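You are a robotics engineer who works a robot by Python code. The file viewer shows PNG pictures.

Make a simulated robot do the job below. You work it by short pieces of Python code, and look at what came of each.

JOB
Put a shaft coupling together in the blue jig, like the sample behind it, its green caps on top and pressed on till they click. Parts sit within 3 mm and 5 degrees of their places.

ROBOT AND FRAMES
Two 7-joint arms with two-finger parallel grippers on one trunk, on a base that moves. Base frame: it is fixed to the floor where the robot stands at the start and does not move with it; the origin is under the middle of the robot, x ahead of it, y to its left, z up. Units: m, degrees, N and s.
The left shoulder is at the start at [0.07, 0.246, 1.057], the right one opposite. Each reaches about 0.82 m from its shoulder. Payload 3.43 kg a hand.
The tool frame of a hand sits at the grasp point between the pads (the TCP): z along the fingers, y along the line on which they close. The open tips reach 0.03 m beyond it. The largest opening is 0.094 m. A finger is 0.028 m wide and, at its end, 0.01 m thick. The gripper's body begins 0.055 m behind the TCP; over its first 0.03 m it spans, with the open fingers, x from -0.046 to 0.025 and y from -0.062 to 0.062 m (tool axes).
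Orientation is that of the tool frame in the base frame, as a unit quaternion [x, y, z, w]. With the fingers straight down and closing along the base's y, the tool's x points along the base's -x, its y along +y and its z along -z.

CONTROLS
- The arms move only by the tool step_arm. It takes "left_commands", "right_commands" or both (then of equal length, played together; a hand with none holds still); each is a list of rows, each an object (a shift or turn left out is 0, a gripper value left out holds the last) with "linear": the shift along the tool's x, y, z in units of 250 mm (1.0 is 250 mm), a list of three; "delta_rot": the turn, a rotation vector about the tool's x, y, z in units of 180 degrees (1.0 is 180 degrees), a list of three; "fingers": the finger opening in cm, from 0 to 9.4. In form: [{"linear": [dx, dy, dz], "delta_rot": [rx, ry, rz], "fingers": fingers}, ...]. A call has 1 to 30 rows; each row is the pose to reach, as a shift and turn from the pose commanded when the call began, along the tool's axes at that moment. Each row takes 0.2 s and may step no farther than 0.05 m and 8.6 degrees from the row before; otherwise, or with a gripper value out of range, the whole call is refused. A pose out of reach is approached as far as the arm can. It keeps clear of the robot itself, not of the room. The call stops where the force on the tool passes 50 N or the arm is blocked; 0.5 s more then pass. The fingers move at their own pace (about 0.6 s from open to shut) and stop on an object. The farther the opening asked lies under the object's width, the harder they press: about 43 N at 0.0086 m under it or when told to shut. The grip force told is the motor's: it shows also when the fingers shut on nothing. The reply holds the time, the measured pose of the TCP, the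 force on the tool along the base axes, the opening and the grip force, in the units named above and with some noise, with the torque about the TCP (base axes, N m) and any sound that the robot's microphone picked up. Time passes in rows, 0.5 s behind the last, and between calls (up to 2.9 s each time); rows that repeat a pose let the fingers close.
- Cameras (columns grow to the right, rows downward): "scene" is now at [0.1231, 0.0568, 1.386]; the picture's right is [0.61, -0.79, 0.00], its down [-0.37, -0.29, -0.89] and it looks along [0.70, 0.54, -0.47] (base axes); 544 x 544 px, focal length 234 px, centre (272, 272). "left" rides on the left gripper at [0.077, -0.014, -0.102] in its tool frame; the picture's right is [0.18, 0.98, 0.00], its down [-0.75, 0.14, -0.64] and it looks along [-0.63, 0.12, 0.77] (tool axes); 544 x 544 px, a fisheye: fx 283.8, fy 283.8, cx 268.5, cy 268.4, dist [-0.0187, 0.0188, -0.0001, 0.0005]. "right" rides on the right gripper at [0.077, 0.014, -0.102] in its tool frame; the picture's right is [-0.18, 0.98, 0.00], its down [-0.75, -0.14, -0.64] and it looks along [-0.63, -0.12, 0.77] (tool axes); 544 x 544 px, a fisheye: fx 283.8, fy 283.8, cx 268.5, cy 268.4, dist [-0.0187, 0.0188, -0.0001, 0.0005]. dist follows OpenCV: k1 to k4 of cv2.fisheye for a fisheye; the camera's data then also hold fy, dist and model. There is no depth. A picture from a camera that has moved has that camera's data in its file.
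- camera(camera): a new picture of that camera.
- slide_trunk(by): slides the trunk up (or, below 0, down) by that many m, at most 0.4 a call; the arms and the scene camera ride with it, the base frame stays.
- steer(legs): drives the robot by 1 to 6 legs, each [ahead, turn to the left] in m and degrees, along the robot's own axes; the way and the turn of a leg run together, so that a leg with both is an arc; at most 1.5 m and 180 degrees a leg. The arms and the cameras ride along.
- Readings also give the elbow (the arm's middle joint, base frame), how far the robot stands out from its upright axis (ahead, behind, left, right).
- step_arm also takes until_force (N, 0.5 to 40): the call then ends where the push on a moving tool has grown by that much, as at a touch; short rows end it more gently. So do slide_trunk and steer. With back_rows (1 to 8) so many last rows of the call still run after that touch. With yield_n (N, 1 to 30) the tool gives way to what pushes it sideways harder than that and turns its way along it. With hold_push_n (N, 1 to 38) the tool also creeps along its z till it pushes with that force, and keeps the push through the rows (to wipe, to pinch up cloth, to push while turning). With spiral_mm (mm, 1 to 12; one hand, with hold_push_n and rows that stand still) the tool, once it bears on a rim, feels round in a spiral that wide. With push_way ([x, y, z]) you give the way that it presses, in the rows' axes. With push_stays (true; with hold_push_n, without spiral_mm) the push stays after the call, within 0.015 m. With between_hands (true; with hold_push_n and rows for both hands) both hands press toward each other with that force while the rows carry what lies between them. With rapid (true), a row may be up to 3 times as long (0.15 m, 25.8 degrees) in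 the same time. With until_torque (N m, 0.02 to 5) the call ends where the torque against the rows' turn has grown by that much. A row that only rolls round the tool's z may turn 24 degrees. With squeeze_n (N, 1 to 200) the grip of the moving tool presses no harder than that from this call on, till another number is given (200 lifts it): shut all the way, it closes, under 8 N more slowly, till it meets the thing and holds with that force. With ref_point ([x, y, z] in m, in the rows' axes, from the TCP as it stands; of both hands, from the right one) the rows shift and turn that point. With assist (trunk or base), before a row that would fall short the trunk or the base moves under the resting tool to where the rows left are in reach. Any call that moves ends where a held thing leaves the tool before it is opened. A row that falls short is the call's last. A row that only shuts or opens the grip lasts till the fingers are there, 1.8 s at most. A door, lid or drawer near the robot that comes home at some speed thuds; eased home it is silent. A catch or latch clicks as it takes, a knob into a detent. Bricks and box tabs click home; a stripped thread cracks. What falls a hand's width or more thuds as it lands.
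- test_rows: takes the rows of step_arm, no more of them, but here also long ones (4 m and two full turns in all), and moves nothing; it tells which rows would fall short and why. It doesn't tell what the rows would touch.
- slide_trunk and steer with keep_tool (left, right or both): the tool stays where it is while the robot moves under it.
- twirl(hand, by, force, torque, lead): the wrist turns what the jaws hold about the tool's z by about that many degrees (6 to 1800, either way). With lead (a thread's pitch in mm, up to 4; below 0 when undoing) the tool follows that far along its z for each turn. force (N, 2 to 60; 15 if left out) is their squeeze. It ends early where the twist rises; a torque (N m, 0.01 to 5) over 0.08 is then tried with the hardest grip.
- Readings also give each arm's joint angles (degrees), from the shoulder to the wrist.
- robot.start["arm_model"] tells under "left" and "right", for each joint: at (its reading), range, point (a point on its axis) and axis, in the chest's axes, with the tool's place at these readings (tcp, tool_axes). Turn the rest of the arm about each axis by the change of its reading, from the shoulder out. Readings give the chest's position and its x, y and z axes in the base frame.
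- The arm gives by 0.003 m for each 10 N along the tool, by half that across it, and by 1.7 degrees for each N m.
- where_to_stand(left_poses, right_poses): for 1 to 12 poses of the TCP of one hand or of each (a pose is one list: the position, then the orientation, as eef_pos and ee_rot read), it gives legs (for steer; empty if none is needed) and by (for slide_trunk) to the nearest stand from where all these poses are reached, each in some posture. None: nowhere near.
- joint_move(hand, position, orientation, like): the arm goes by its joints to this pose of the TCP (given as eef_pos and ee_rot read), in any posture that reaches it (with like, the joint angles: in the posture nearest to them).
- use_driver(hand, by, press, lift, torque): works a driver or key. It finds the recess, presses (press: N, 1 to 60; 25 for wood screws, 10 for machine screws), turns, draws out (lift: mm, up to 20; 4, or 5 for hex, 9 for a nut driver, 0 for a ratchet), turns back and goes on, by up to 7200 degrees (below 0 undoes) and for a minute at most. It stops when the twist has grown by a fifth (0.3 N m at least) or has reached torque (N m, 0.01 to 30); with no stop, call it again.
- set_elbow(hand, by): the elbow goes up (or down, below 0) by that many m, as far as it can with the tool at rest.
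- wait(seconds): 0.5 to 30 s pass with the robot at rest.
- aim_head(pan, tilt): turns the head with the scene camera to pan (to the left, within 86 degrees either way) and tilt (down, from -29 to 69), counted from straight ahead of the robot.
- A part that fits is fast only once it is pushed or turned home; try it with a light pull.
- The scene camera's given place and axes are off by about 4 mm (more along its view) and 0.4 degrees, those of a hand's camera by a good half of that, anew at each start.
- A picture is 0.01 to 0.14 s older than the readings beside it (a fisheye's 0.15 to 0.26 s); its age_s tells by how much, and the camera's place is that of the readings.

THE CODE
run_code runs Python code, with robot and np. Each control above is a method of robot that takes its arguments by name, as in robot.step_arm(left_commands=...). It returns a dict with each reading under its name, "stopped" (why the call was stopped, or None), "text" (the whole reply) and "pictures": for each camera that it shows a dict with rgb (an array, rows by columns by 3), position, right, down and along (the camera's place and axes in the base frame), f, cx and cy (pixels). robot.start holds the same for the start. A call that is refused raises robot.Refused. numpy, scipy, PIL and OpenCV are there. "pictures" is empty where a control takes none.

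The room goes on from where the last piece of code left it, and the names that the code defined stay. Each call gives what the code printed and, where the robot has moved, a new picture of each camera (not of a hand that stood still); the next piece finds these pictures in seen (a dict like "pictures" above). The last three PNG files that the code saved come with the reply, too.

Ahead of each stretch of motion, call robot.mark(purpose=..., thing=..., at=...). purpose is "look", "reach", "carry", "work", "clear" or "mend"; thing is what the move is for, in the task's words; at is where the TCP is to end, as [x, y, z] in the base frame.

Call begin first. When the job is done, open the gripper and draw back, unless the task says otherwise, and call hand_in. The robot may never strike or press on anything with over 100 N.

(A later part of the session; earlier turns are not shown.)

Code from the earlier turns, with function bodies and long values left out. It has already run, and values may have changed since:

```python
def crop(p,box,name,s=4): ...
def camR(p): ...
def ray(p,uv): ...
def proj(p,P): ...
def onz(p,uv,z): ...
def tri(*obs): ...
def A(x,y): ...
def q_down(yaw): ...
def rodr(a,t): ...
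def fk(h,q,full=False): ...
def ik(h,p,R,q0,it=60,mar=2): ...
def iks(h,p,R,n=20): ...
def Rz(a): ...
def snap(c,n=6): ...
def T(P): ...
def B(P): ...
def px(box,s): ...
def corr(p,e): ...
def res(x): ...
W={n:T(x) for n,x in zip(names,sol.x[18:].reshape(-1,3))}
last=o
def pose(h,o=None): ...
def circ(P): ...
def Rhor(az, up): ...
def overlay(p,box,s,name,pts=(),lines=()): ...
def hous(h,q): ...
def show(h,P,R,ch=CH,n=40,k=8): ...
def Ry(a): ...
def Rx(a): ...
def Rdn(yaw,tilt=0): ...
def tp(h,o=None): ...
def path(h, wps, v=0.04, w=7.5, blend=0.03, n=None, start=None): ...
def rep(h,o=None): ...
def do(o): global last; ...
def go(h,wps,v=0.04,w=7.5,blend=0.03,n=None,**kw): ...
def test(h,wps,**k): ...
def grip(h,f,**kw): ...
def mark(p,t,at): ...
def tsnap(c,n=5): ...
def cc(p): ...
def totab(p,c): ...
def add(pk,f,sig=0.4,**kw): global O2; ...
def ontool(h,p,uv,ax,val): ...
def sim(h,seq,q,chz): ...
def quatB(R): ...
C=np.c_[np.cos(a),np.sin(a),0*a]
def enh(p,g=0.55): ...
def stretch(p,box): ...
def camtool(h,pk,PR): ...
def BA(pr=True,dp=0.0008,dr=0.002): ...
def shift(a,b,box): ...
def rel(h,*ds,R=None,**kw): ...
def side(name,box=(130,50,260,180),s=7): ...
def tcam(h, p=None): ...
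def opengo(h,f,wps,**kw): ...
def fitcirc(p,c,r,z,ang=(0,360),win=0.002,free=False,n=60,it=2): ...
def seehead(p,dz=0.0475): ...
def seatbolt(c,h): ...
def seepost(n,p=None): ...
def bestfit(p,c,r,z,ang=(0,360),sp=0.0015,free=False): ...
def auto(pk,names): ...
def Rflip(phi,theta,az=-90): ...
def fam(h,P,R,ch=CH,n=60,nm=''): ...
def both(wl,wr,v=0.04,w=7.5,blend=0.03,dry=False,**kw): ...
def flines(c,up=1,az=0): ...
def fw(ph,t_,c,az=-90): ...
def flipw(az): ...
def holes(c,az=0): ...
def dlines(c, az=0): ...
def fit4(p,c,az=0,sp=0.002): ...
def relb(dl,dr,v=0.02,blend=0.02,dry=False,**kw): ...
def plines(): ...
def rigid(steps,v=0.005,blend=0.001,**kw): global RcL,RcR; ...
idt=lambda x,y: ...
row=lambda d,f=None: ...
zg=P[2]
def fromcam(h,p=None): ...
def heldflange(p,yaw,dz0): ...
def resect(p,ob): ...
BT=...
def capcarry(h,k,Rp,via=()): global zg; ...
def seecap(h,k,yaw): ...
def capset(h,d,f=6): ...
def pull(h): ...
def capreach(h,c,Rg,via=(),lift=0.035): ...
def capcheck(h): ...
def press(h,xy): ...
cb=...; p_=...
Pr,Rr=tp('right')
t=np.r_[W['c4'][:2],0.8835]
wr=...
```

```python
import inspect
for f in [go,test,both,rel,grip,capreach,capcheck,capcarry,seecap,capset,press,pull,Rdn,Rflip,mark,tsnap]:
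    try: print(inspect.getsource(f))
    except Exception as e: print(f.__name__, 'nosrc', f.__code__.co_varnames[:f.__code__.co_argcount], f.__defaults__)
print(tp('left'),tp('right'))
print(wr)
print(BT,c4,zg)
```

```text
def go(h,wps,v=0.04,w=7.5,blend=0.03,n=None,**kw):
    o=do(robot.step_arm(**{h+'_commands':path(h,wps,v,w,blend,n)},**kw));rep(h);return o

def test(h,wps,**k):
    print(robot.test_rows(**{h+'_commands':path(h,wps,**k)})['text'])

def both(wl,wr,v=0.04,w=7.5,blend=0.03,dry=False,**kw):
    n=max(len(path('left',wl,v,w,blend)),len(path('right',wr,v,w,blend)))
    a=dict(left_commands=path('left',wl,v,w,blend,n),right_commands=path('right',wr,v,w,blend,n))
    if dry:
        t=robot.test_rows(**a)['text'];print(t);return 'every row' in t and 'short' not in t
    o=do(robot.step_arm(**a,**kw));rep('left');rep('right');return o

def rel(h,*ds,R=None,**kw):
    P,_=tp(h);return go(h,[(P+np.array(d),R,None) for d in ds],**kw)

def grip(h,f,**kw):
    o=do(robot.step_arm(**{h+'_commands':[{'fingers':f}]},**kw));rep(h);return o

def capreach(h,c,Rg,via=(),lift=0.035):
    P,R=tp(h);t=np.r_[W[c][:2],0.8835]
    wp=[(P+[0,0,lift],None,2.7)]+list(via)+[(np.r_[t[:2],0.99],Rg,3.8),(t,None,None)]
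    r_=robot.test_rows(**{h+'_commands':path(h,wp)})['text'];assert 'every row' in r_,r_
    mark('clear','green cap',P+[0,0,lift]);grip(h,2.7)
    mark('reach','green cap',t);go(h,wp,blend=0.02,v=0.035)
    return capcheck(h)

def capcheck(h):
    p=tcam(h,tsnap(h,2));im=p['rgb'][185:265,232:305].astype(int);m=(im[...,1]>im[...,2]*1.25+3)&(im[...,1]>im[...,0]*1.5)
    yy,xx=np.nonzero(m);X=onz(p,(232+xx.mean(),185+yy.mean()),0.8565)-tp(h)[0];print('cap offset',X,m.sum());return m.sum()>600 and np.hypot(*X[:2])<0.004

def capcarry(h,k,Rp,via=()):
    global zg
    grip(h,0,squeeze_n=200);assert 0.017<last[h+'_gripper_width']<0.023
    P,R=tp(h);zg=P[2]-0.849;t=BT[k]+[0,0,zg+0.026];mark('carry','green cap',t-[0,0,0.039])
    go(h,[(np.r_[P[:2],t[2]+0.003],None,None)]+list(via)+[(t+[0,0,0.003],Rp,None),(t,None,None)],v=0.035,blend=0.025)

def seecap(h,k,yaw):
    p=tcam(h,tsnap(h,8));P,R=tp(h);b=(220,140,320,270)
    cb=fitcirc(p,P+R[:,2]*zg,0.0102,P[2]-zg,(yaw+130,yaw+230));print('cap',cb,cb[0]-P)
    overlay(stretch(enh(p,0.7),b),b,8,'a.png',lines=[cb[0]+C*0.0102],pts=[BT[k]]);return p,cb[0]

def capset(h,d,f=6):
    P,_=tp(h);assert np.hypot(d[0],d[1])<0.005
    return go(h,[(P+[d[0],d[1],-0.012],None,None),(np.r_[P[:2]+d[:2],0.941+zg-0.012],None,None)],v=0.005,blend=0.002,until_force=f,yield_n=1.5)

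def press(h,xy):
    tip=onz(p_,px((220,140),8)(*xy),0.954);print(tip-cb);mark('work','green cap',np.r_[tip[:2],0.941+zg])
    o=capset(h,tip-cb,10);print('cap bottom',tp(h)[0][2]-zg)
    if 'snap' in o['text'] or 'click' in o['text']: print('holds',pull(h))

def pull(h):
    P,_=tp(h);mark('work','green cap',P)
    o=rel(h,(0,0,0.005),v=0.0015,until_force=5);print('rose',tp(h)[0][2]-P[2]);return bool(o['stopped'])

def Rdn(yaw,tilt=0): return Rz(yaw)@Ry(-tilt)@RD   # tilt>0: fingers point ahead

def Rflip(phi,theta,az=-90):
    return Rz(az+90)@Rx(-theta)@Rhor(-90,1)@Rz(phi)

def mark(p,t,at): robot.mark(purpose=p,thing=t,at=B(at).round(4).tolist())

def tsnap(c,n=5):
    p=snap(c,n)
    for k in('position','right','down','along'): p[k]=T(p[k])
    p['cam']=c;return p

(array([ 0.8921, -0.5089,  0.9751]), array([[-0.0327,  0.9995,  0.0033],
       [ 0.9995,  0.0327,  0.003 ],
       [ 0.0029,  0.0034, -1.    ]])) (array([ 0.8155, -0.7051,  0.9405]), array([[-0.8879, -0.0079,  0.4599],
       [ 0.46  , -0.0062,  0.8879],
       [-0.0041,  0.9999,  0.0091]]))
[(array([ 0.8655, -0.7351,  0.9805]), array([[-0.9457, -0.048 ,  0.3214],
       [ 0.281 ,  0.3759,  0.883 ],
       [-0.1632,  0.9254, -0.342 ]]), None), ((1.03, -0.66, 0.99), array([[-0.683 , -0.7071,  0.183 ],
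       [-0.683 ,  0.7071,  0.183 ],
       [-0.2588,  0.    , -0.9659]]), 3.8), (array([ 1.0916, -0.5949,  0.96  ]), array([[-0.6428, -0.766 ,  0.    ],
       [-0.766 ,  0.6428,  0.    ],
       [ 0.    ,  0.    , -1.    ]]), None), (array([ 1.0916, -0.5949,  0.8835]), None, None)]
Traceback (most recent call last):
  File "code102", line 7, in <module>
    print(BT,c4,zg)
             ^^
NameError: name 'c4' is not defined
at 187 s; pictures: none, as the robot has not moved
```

```python
print(W)
print(BT,zg)
test('right',wr)
PL,RL=tp('left')
wl=[(PL+[0,0,0.06],None,2.7),((0.86,-0.33,1.08),Rdn(-70),None)]
print(both(wl,wr,dry=True))
print(len(path('left',wl)),len(path('right',wr)))
p=tsnap('scene',4)
from PIL import Image
Image.fromarray(p['rgb'].astype('uint8')).resize((1088,1088),Image.LANCZOS).save('s.png')
p=tsnap('right',4)
Image.fromarray(p['rgb'].astype('uint8')).resize((1088,1088),Image.LANCZOS).save('r.png')
```

```text
{'bBL': array([ 1.1654, -0.4425,  0.8502]), 'bBR': array([ 1.164 , -0.5998,  0.8502]), 'bTL': array([ 1.1634, -0.4417,  0.9471]), 'bTR': array([ 1.1648, -0.601 ,  0.9469]), 'c1': array([ 1.0495, -0.3381,  0.8645]), 'c2': array([ 1.0274, -0.4753,  0.8646]), 'c3': array([ 1.0107, -0.5958,  0.8647]), 'c4': array([ 1.0916, -0.5949,  0.8646]), 'd1': array([ 1.0032, -0.7589,  0.875 ]), 'd2': array([ 1.0642, -0.7945,  0.875 ]), 'd3': array([ 1.0386, -0.6978,  0.875 ]), 'dC': array([ 1.0518, -0.7471,  0.875 ]), 'hL1': array([ 0.8464, -0.3347,  0.8598]), 'hL2': array([ 0.8564, -0.4045,  0.8597]), 'hL3': array([ 0.9264, -0.3948,  0.8596]), 'hR1': array([ 0.8634, -0.7323,  0.8597]), 'hR2': array([ 0.7994, -0.7022,  0.8597]), 'hR3': array([ 0.7693, -0.7663,  0.8597]), 'hubL': array([ 0.8866, -0.3646,  0.9041]), 'hubR': array([ 0.816 , -0.7491,  0.9041]),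 'p1b': array([ 1.083 , -0.2817,  0.8504]), 'p1t': array([ 1.0804, -0.2832,  0.8996]), 'p2b': array([ 1.026 , -0.2848,  0.8504]), 'p2t': array([ 1.0252, -0.2843,  0.8996]), 'p3b': array([ 1.0938, -0.4593,  0.8504]), 'p3t': array([ 1.0936, -0.4586,  0.8996]), 'p4b': array([ 1.057 , -0.5449,  0.8504]), 'p4t': array([ 1.057 , -0.5441,  0.8996]), 'postB': array([ 0.9427, -0.5607,  0.9072]), 'postF': array([ 0.8426, -0.5603,  0.9073]), 'postL': array([ 0.8929, -0.5102,  0.9071]), 'postR': array([ 0.8926, -0.6107,  0.9072]), 'sBL': array([ 0.9606, -0.4924,  0.8645]), 'sBR': array([ 0.9602, -0.629 ,  0.8644]), 'sFL': array([ 0.8244, -0.4925,  0.8644]), 'sFR': array([ 0.824 , -0.6279,  0.8644]), 'scap': array([ 1.2027, -0.4766,  1.073 ]), 'p2h': array([ 1.0247, -0.2853,  0.8525]), 'fC': array([ 0.8914, -0.5604,  0.9725]), 'fL': array([ 0.8908, -0.5102,  0.9741]), 'fR': array([ 0.8923, -0.6097,  0.9716]), 'eB': array([ 0.9426, -0.5602,  0.973 ]), 'eF': array([ 0.843 , -0.5601,  0.9728]), 'eL': array([ 0.8925, -0.5102,  0.9729]), 'eR': array([ 0.8929, -0.6099,  0.973 ]), 'tB': array([ 0.9423, -0.5601,  0.9518]), 'tF': array([ 0.8433, -0.5601,  0.9527]), 'tL': array([ 0.893 , -0.5111,  0.9519]), 'tR': array([ 0.8923, -0.6103,  0.9518]), 'gF': array([ 0.8422, -0.4976,  0.9428]), 'gH': array([ 0.8909, -0.5052,  0.9865]), 'gL': array([ 0.8991, -0.456 ,  0.9419]), 'gR': array([ 0.8833, -0.5537,  0.9435]), 'uB': array([ 7.736 , -0.7157, -9.7473]), 'uF': array([ 0.8422, -0.5605,  0.9544]), 'uR': array([ 0.8923, -0.6113,  0.9522])}
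{'F': array([ 0.8421, -0.5601,  0.954 ]), 'B': array([ 0.9423, -0.5607,  0.954 ]), 'R': array([ 0.892 , -0.6106,  0.954 ]), 'L': array([ 0.8925, -0.5104,  0.954 ])} 0.034700000000000064
every row is in reach
every row is in reach
True
8 20
at 187 s; pictures: scene, s.png, r.png
```

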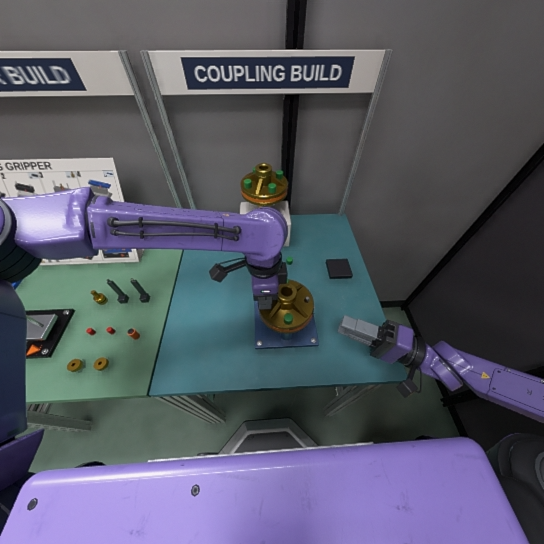

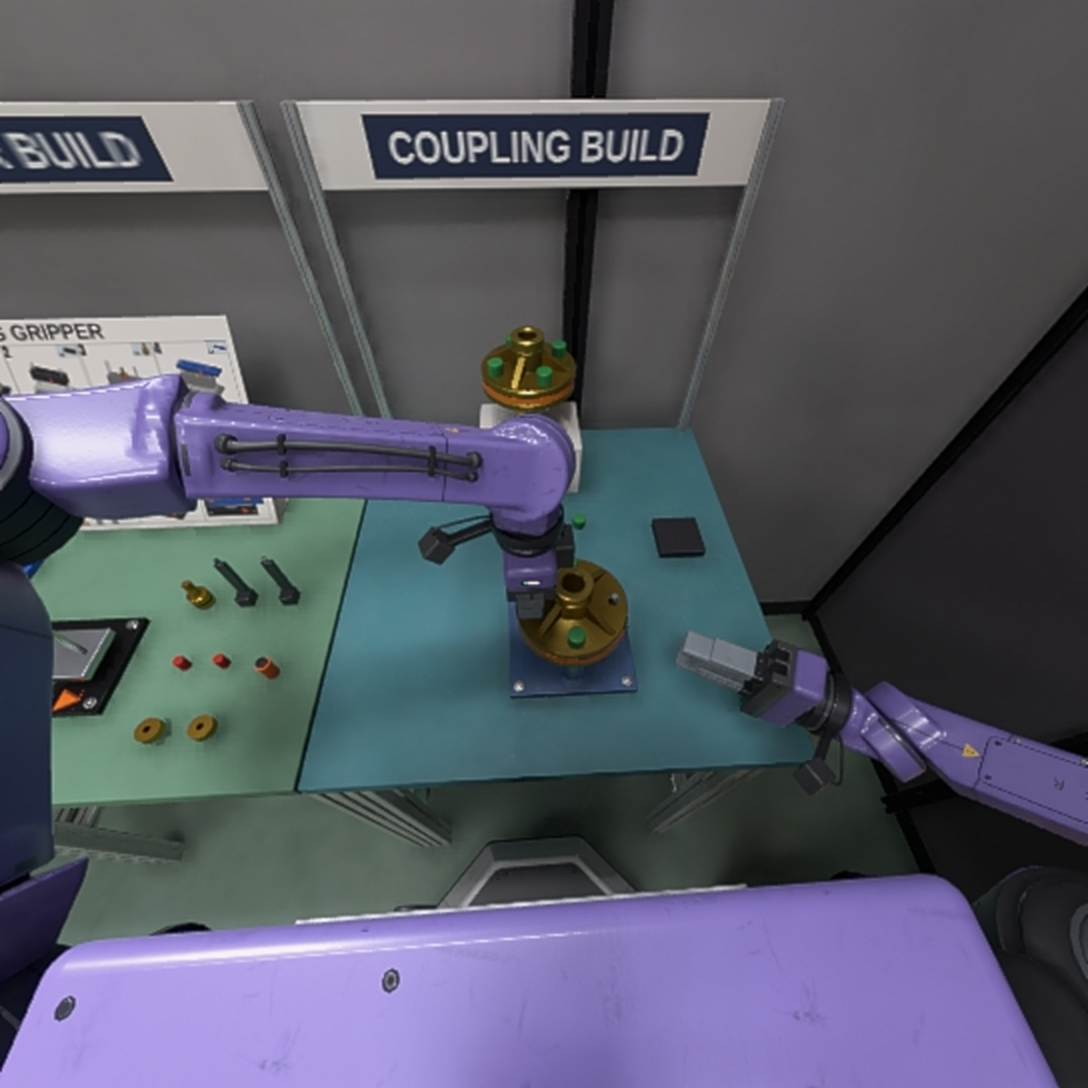

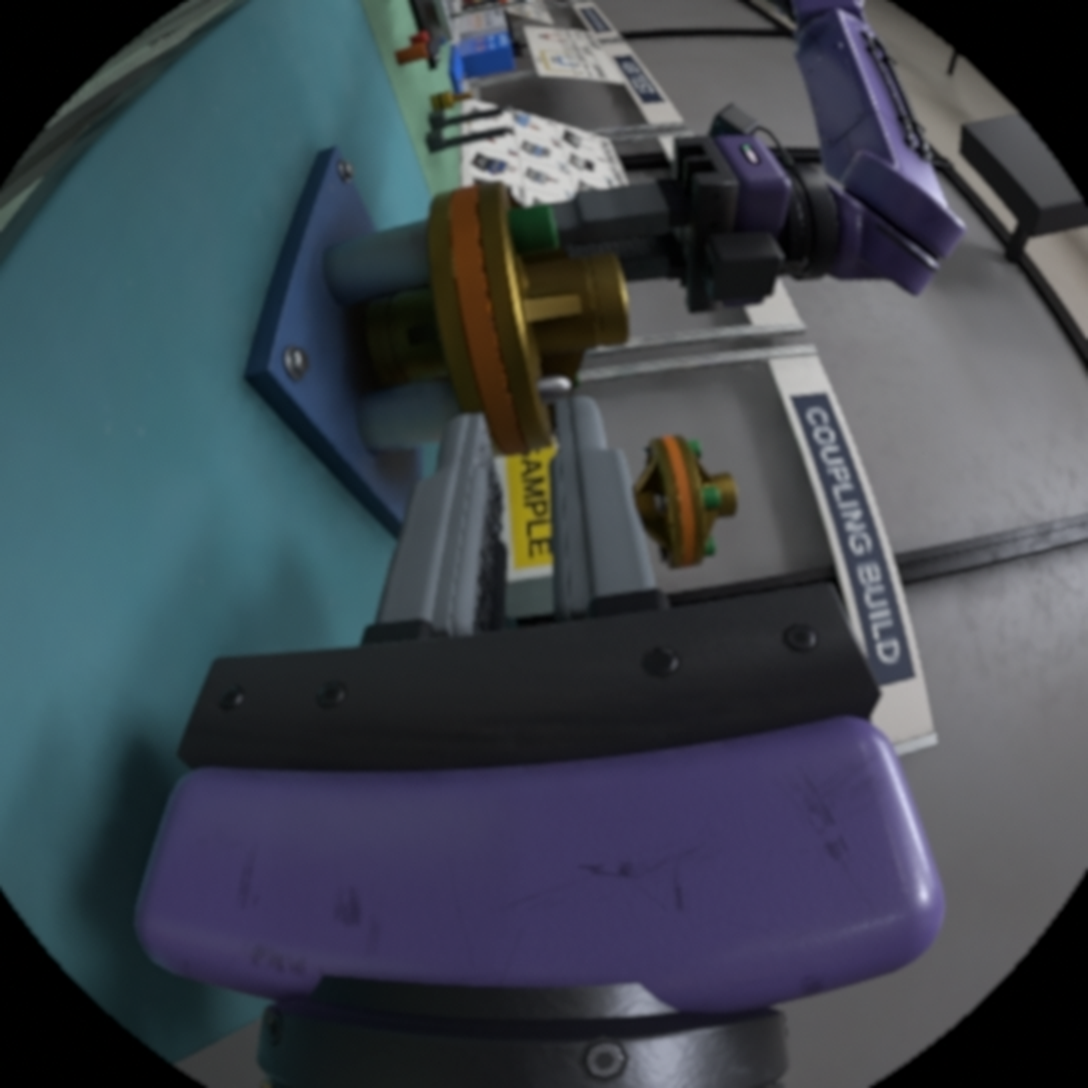

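```python
PL,RL=tp('left')
wl=[(PL+[0,0,0.075],None,2.7),((0.85,-0.33,1.08),Rdn(-70),None)]
assert both(wl,wr,dry=True,v=0.035,blend=0.025)
mark('clear','green cap',(0.85,-0.33,1.08));grip('left',2.7)
mark('reach','green cap',wr[-1][0])
o=both(wl,wr,v=0.035,blend=0.025)
print(capcheck('right'))
p=tsnap('right',4);crop(p,(200,140,340,300),'a.png',6)
```

```text
every row is in reach
left p [ 0.8937 -0.5095  0.9756] z [ 0.001  0.002 -1.   ] y [0.999 0.033 0.001] F [-0.3  0.2  0.4] M [ 0.03 -0.01 -0.01] w 0.0268 0.0 q [114.8, 17.0, 70.6, 104.3, -43.4, -87.9, 17.5] chz 1.1375 None ["left joints allow a turn about the tool's z of: [230.0, -200.0]", 'stops so far: 1, the hardest at 70 N']
left p [ 0.85   -0.3301  1.0799] z [ 0.006  0.001 -1.   ] y [0.939 0.344 0.006] F [ 0.3 -0.3  0.1] M [-0.01  0.02 -0.02] w 0.0268 0.1 q [138.1, 53.6, 64.5, 126.2, -26.9, -104.8, 28.2] chz 1.1391 None ["left joints allow a turn about the tool's z of: [250.0, -170.0]", "right joints allow a turn about the tool's z of: [150.0, -200.0]", 'stops so far: 1, the hardest at 70 N']
right p [ 1.0914 -0.5941  0.8819] z [-0.004  0.    -1.   ] y [-0.764  0.645  0.003] F [-0.5 -0.2 -0.3] M [-0.    0.02  0.  ] w 0.0363 0.0 q [80.7, 17.6, 94.2, 61.3, -65.0, -105.5, 27.5] chz 1.1391 None ["left joints allow a turn about the tool's z of: [250.0, -170.0]", "right joints allow a turn about the tool's z of: [150.0, -200.0]", 'stops so far: 1, the hardest at 70 N']
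cap offset [ 0.0024  0.0012 -0.0254] 1398
True
at 193 s; pictures: scene, right, left, a.png
```

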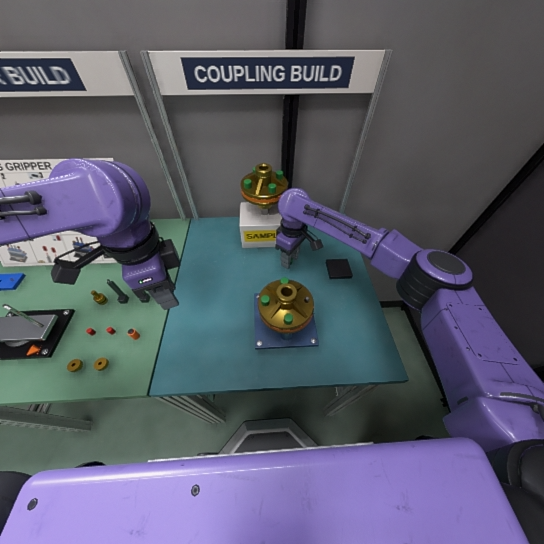

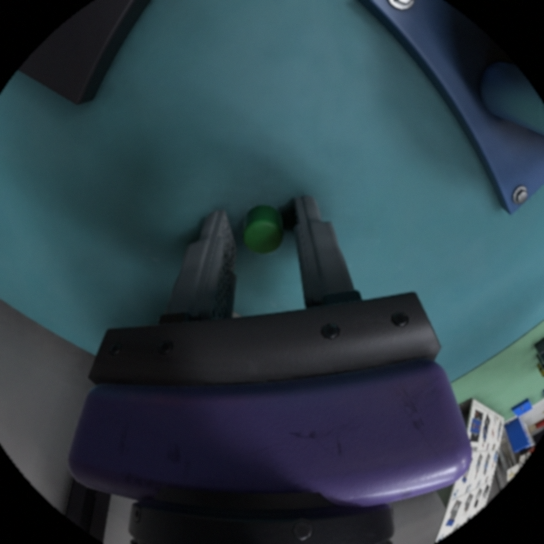

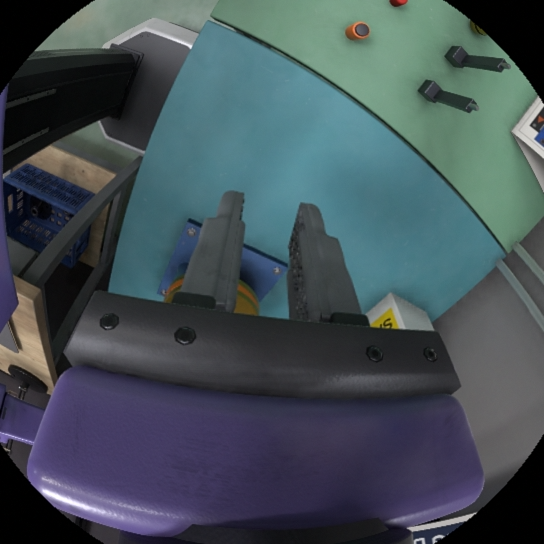

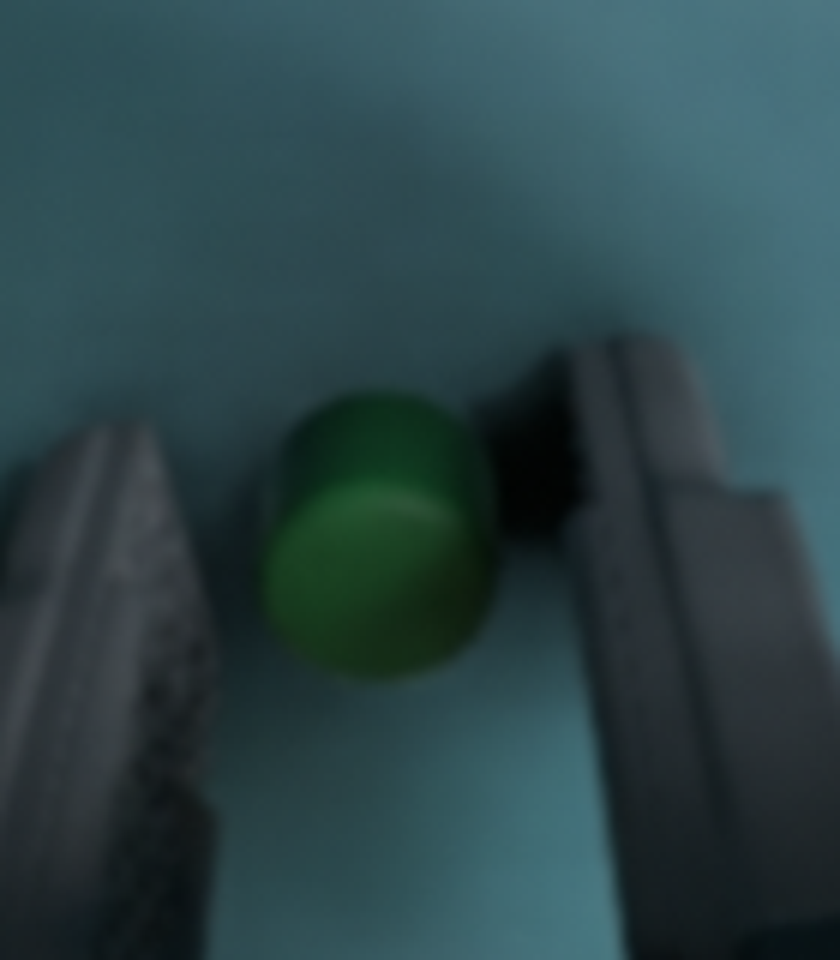

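```python
P,R=tp('right');t=BT['R']+[0,0,P[2]-0.849+0.026]
r_=robot.test_rows(right_commands=path('right',[(np.r_[P[:2],t[2]+0.003],None,None),(t+[0,0,0.003],Rdn(88),None),(t-[0,0,0.05],None,None)]))['text'];print(r_);assert 'every row' in r_
capcarry('right','R',Rdn(88))
p_,cb=seecap('right','R',88);print(zg)
```

```text
every row is in reach
right p [ 1.0924 -0.594   0.8839] z [-0.004  0.    -1.   ] y [-0.764  0.645  0.003] F [ 0.7 -0.4  0.3] M [-0.02 -0.06  0.02] w 0.0197 43.5 q [80.8, 17.5, 94.2, 61.2, -64.9, -105.6, 27.5] chz 1.1391 None ["right joints allow a turn about the tool's z of: [150.0, -200.0]", 'stops so far: 1, the hardest at 70 N']
right p [ 0.8923 -0.6118  1.0138] z [ 0.001  0.002 -1.   ] y [-0.999  0.034 -0.001] F [ 0.1  0.6 -0.2] M [ 0.02 -0.02 -0.02] w 0.0197 42.8 q [91.8, 43.6, 99.5, 118.4, -41.5, -122.3, 29.9] chz 1.138 None ["right joints allow a turn about the tool's z of: [230.0, -230.0]", 'stops so far: 1, the hardest at 70 N']
cap (array([ 0.8932, -0.6097,  0.9789]), 0.0102, 0.05711070671901556) [ 0.0009  0.0021 -0.0349]
0.03490000000000004
at 196 s; pictures: scene, right, a.png
```

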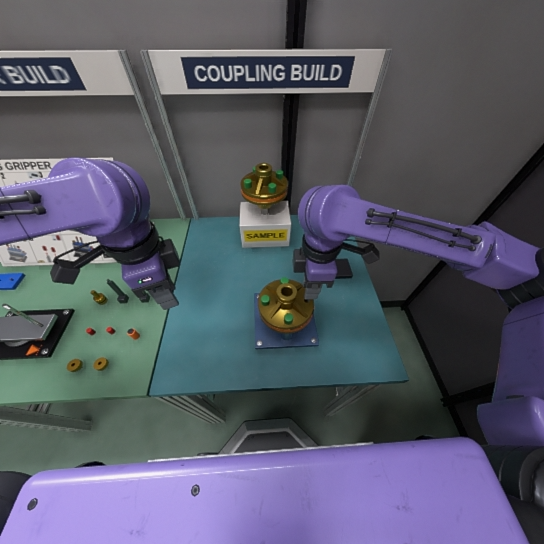

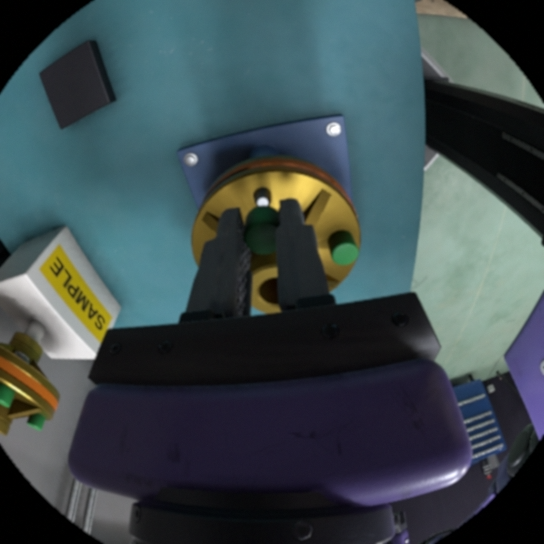

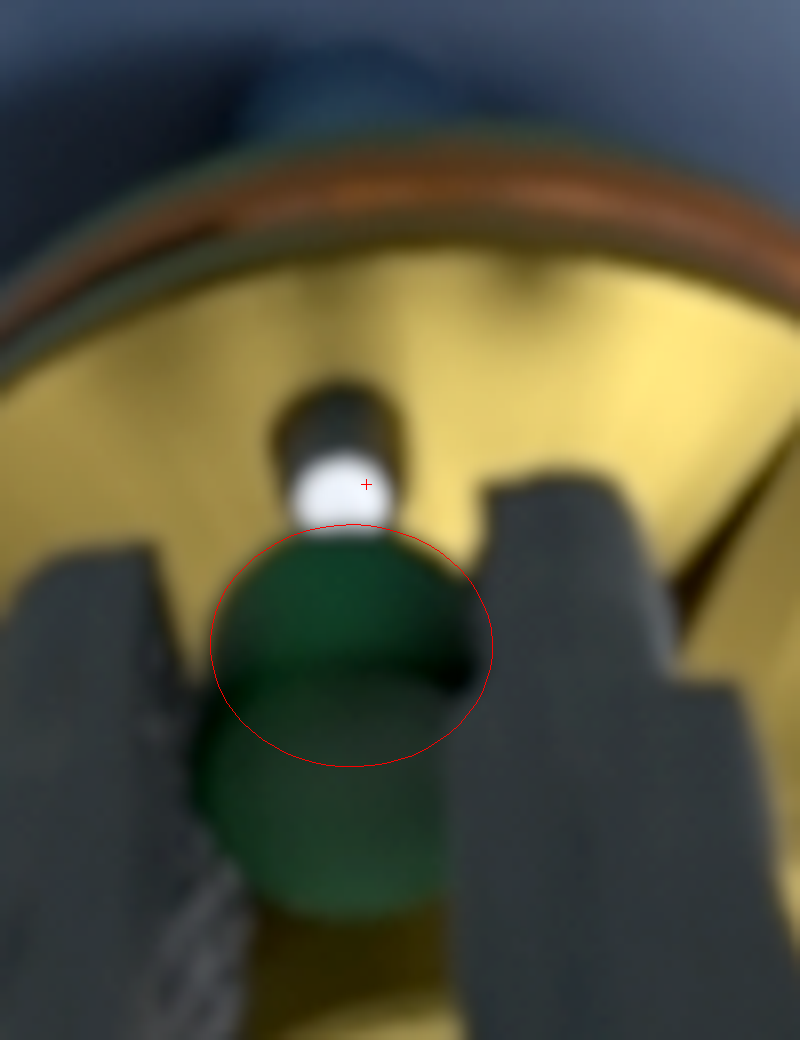

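```python
press('right',(343,496))
```

```text
[ 0.0009 -0.0002 -0.0249]
right p [ 0.8923 -0.6096  0.9749] z [-0.001  0.004 -1.   ] y [-0.999  0.036  0.001] F [1.5 3.2 1.1] M [0.02 0.05 0.  ] w 0.0197 43.1 q [87.6, 44.0, 97.4, 119.2, -49.2, -117.6, 27.0] chz 1.1378 stopped in row 12 (right hand): the force on the tool changed by as much as was asked; the commanded pose now lies on the row's line, as far along as the tool got ["right joints allow a turn about the tool's z of: [240.0, -230.0]", 'heard: snap', 'stops so far: 1, the hardest at 70 N', "stopped in row 12 (right hand): the force on the tool changed by as much as was asked; the commanded pose now lies on the row's line, as far along as the tool got"]
cap bottom 0.94
right p [ 0.8922 -0.6096  0.9749] z [ 0.  0. -1.] y [-0.999  0.036  0.   ] F [-0.5  0.6  0.9] M [-0.03  0.04 -0.03] w 0.0197 43.0 q [87.7, 43.8, 97.1, 119.0, -49.3, -117.5, 27.0] chz 1.1381 stopped in row 5 (right hand): the force on the tool changed by as much as was asked; the commanded pose now lies on the row's line, as far along as the tool got ["right joints allow a turn about the tool's z of: [240.0, -230.0]", 'stops so far: 1, the hardest at 70 N', "stopped in row 5 (right hand): the force on the tool changed by as much as was asked; the commanded pose now lies on the row's line, as far along as the tool got"]
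rose 0.0
holds True
at 200 s; pictures: scene, right
```

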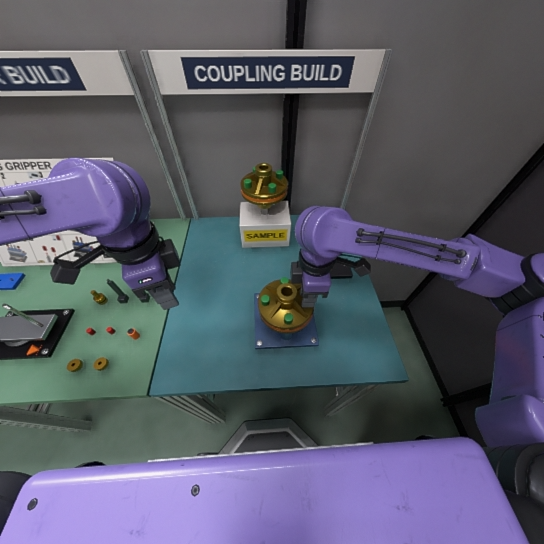

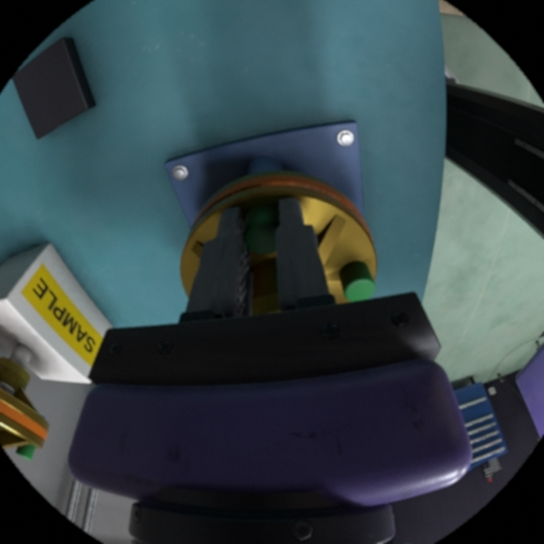

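```python
P,R=tp('right')
w_=[(P+[0,0,0.06],None,2.7),((0.87,-0.69,1.09),Rdn(80,35),6.0)]
r_=robot.test_rows(right_commands=path('right',w_))['text'];print(r_);assert 'every row' in r_
mark('clear','green cap',w_[-1][0]);grip('right',2.7)
go('right',w_,v=0.035,blend=0.025)
p=tsnap('scene',10);crop(p,(225,150,335,360),'s.png',5)
p=tsnap('right',6);crop(p,(160,80,380,300),'r.png',4)
```

```text
every row is in reach
right p [ 0.8924 -0.6121  0.9754] z [ 0.     0.008 -1.   ] y [-0.999  0.034  0.   ] F [1.1 0.4 0.9] M [-0.01 -0.02  0.03] w 0.0269 0.1 q [87.4, 44.3, 97.4, 119.3, -49.5, -117.1, 26.5] chz 1.1381 None ["right joints allow a turn about the tool's z of: [240.0, -230.0]", 'stops so far: 1, the hardest at 70 N']
right p [ 0.87   -0.688   1.0904] z [ 0.108  0.56  -0.822] y [-0.984  0.179 -0.007] F [-0.1  0.  -0.1] M [-0.01 -0.01 -0.02] w 0.0611 0.0 q [84.0, 79.8, 116.9, 129.6, -34.8, -90.1, -1.1] chz 1.1384 None ["right joints allow a turn about the tool's z of: [170.0, -170.0]", 'stops so far: 1, the hardest at 70 N']
at 203 s; pictures: scene, right, s.png, r.png
```

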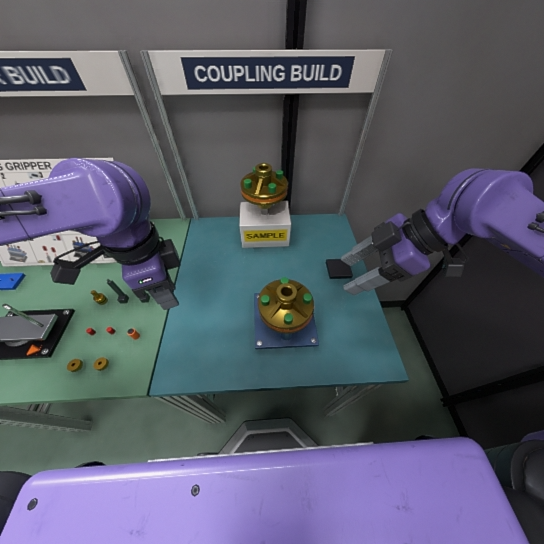

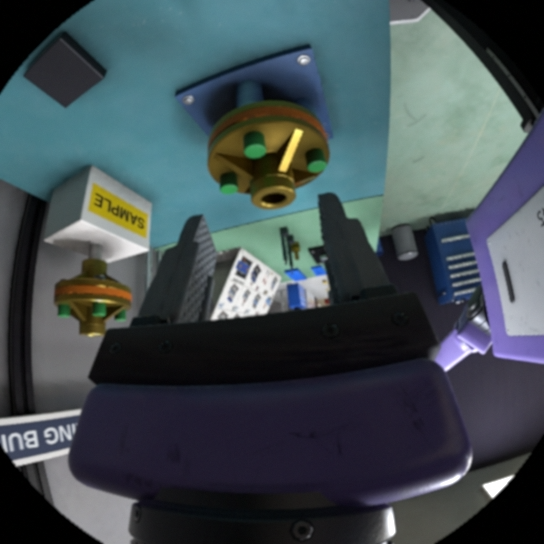

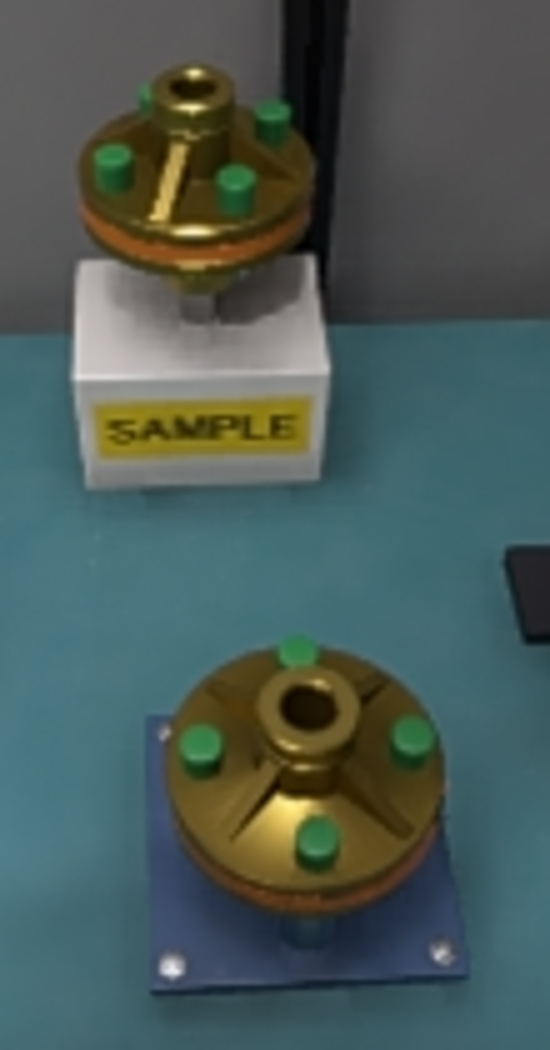

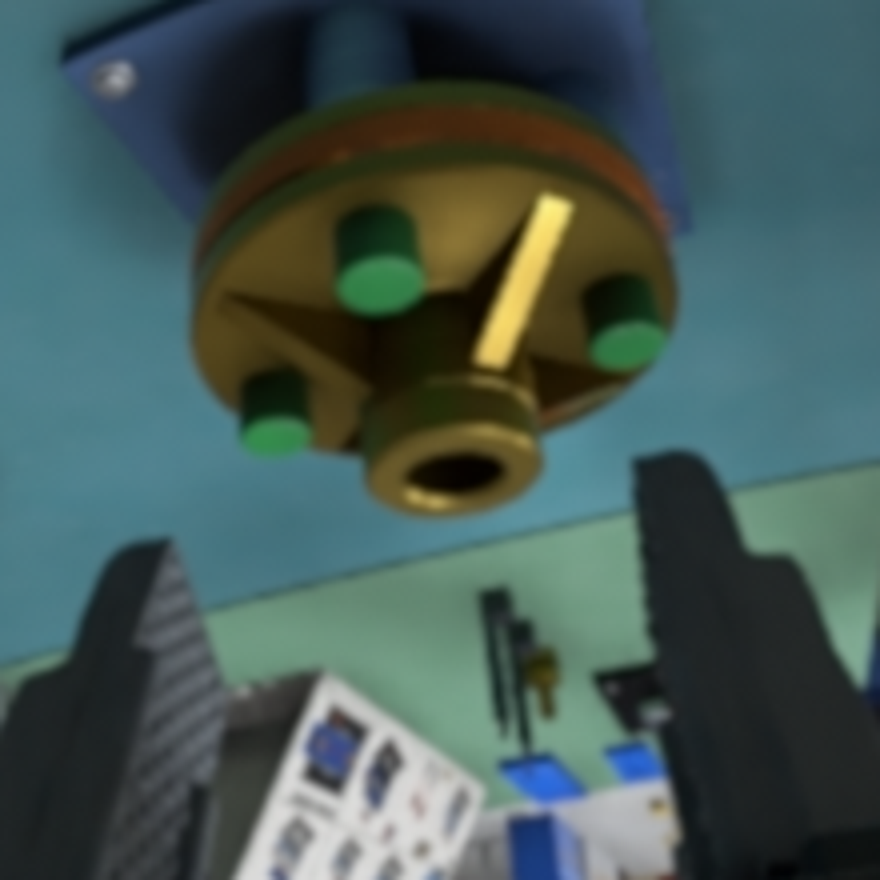

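```python
pr=tcam('right',tsnap('right',8));J=np.array([0.8923,-0.5605,0])
b=(195,85,345,220)
lines=[J+[0,0,z]+C*0.068 for z in (0.941,0.9072)]+[J+[0,0,0.985]+C*0.0235]+[np.r_[BT[k][:2],0.9566]+C*0.0102 for k in BT]
overlay(stretch(enh(pr,0.7),b),b,7,'a.png',lines=lines,pts=[])
for k,xy in dict(R=(380,285),F=(628,346),B=(276,436)).items():
    print(k,onz(pr,(160+xy[0]/4-0.375,80+xy[1]/4-0.375),0.9566)-BT[k])
```

```text
R [0.0034 0.0052 0.0026]
F [0.0023 0.0065 0.0026]
B [0.0046 0.005  0.0026]
at 203 s; pictures: a.png
```

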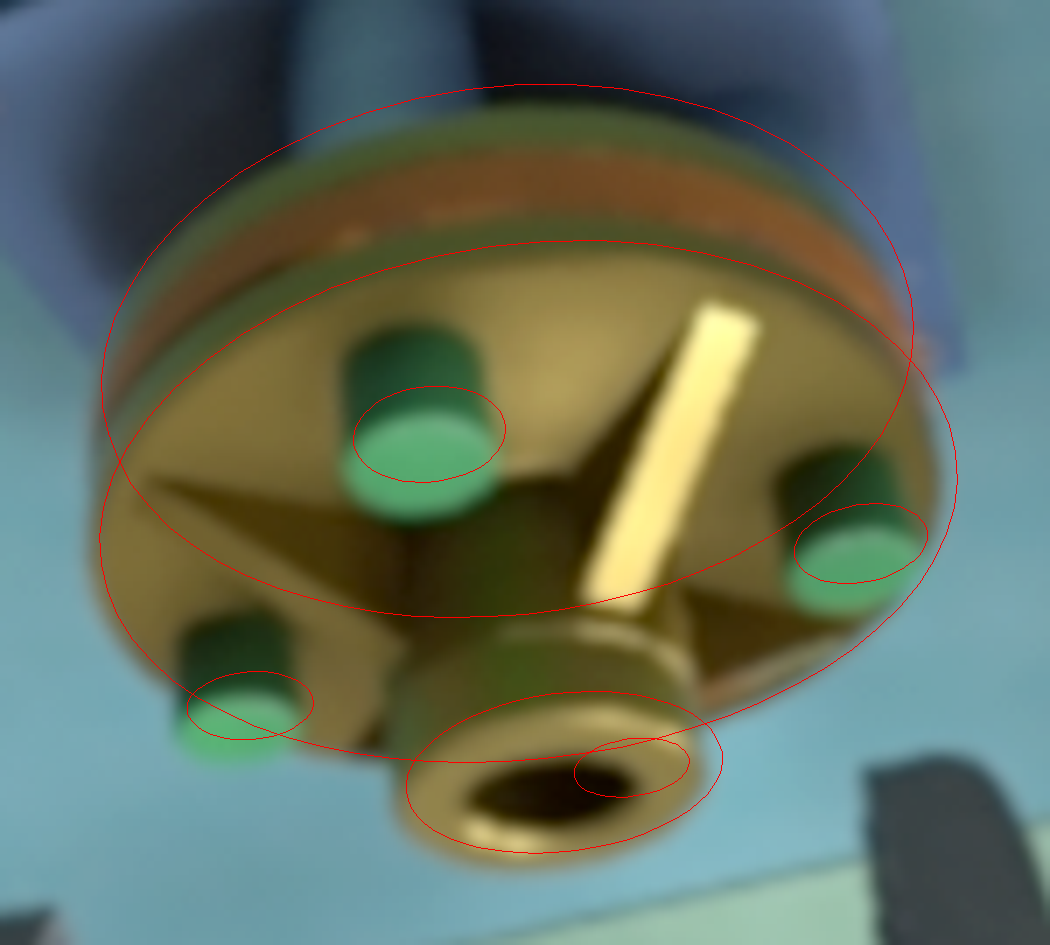

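```python
b=(170,40,345,220)
pr2=tsnap('right',12)
for nm,q in (('a.png',pr),('b.png',pr2)):
    overlay(stretch(enh(q,0.7),b),b,6,nm,lines=lines,pts=[W['sFR'],W['sBR']])
```

```text
at 203 s; pictures: a.png, b.png
```

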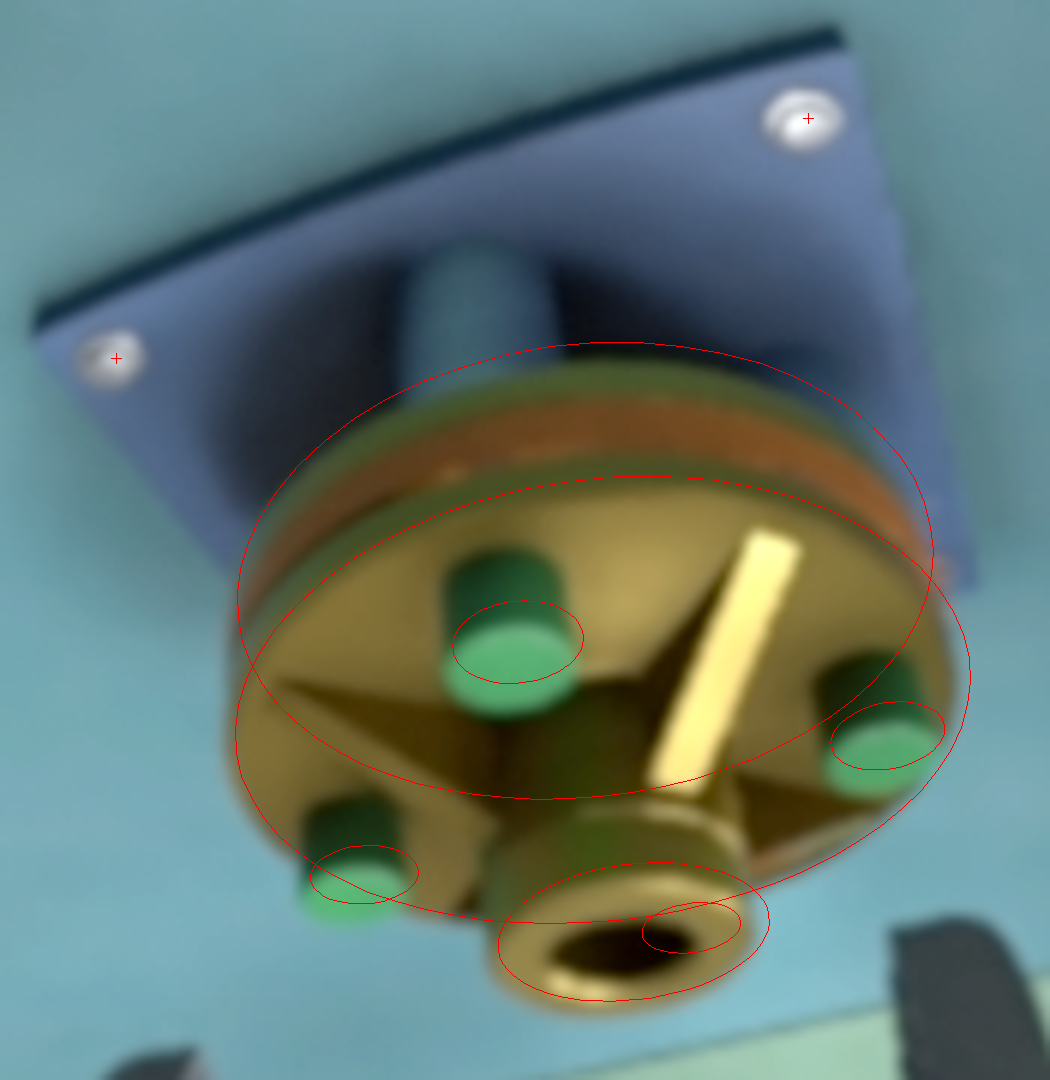

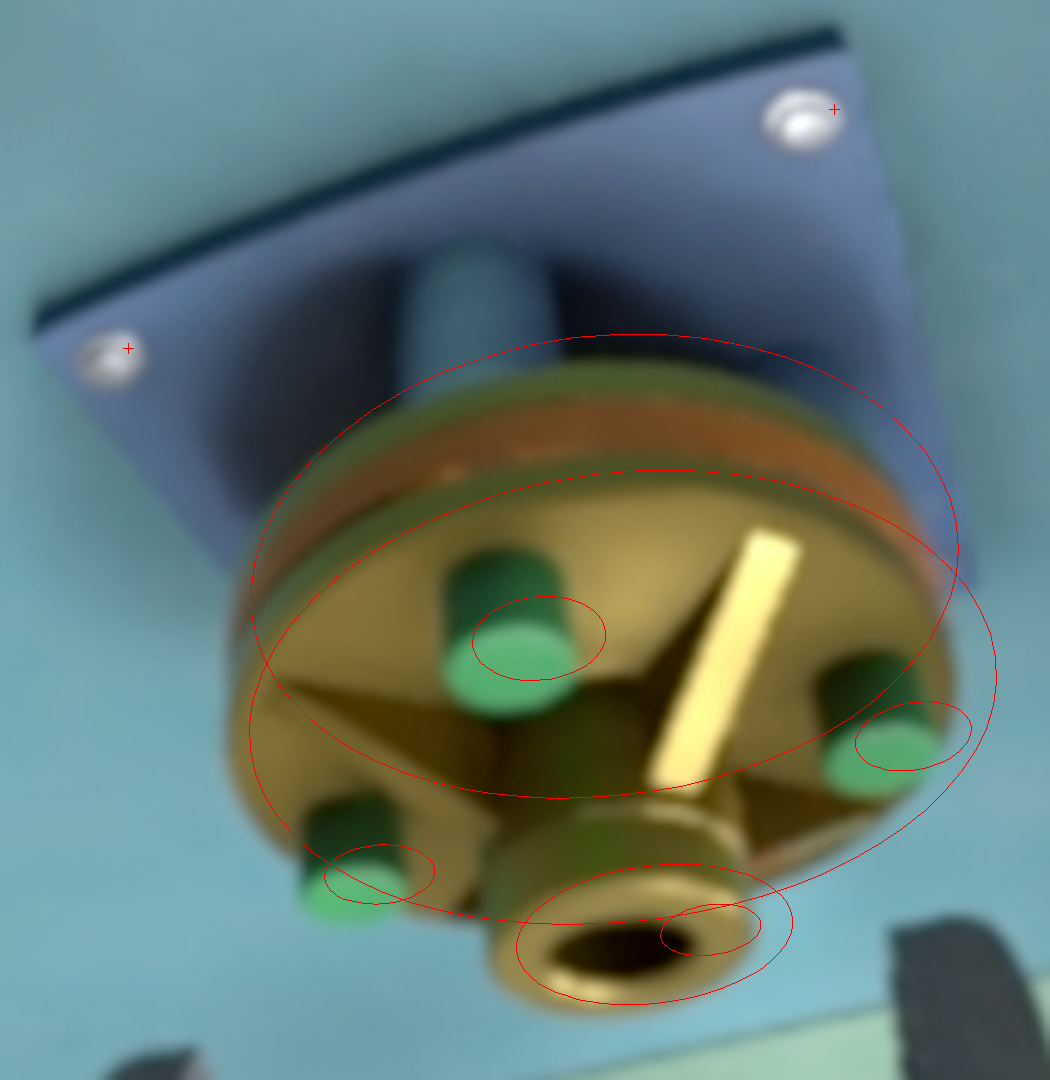

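Request:
hand_in()

```text
Handed in.
```

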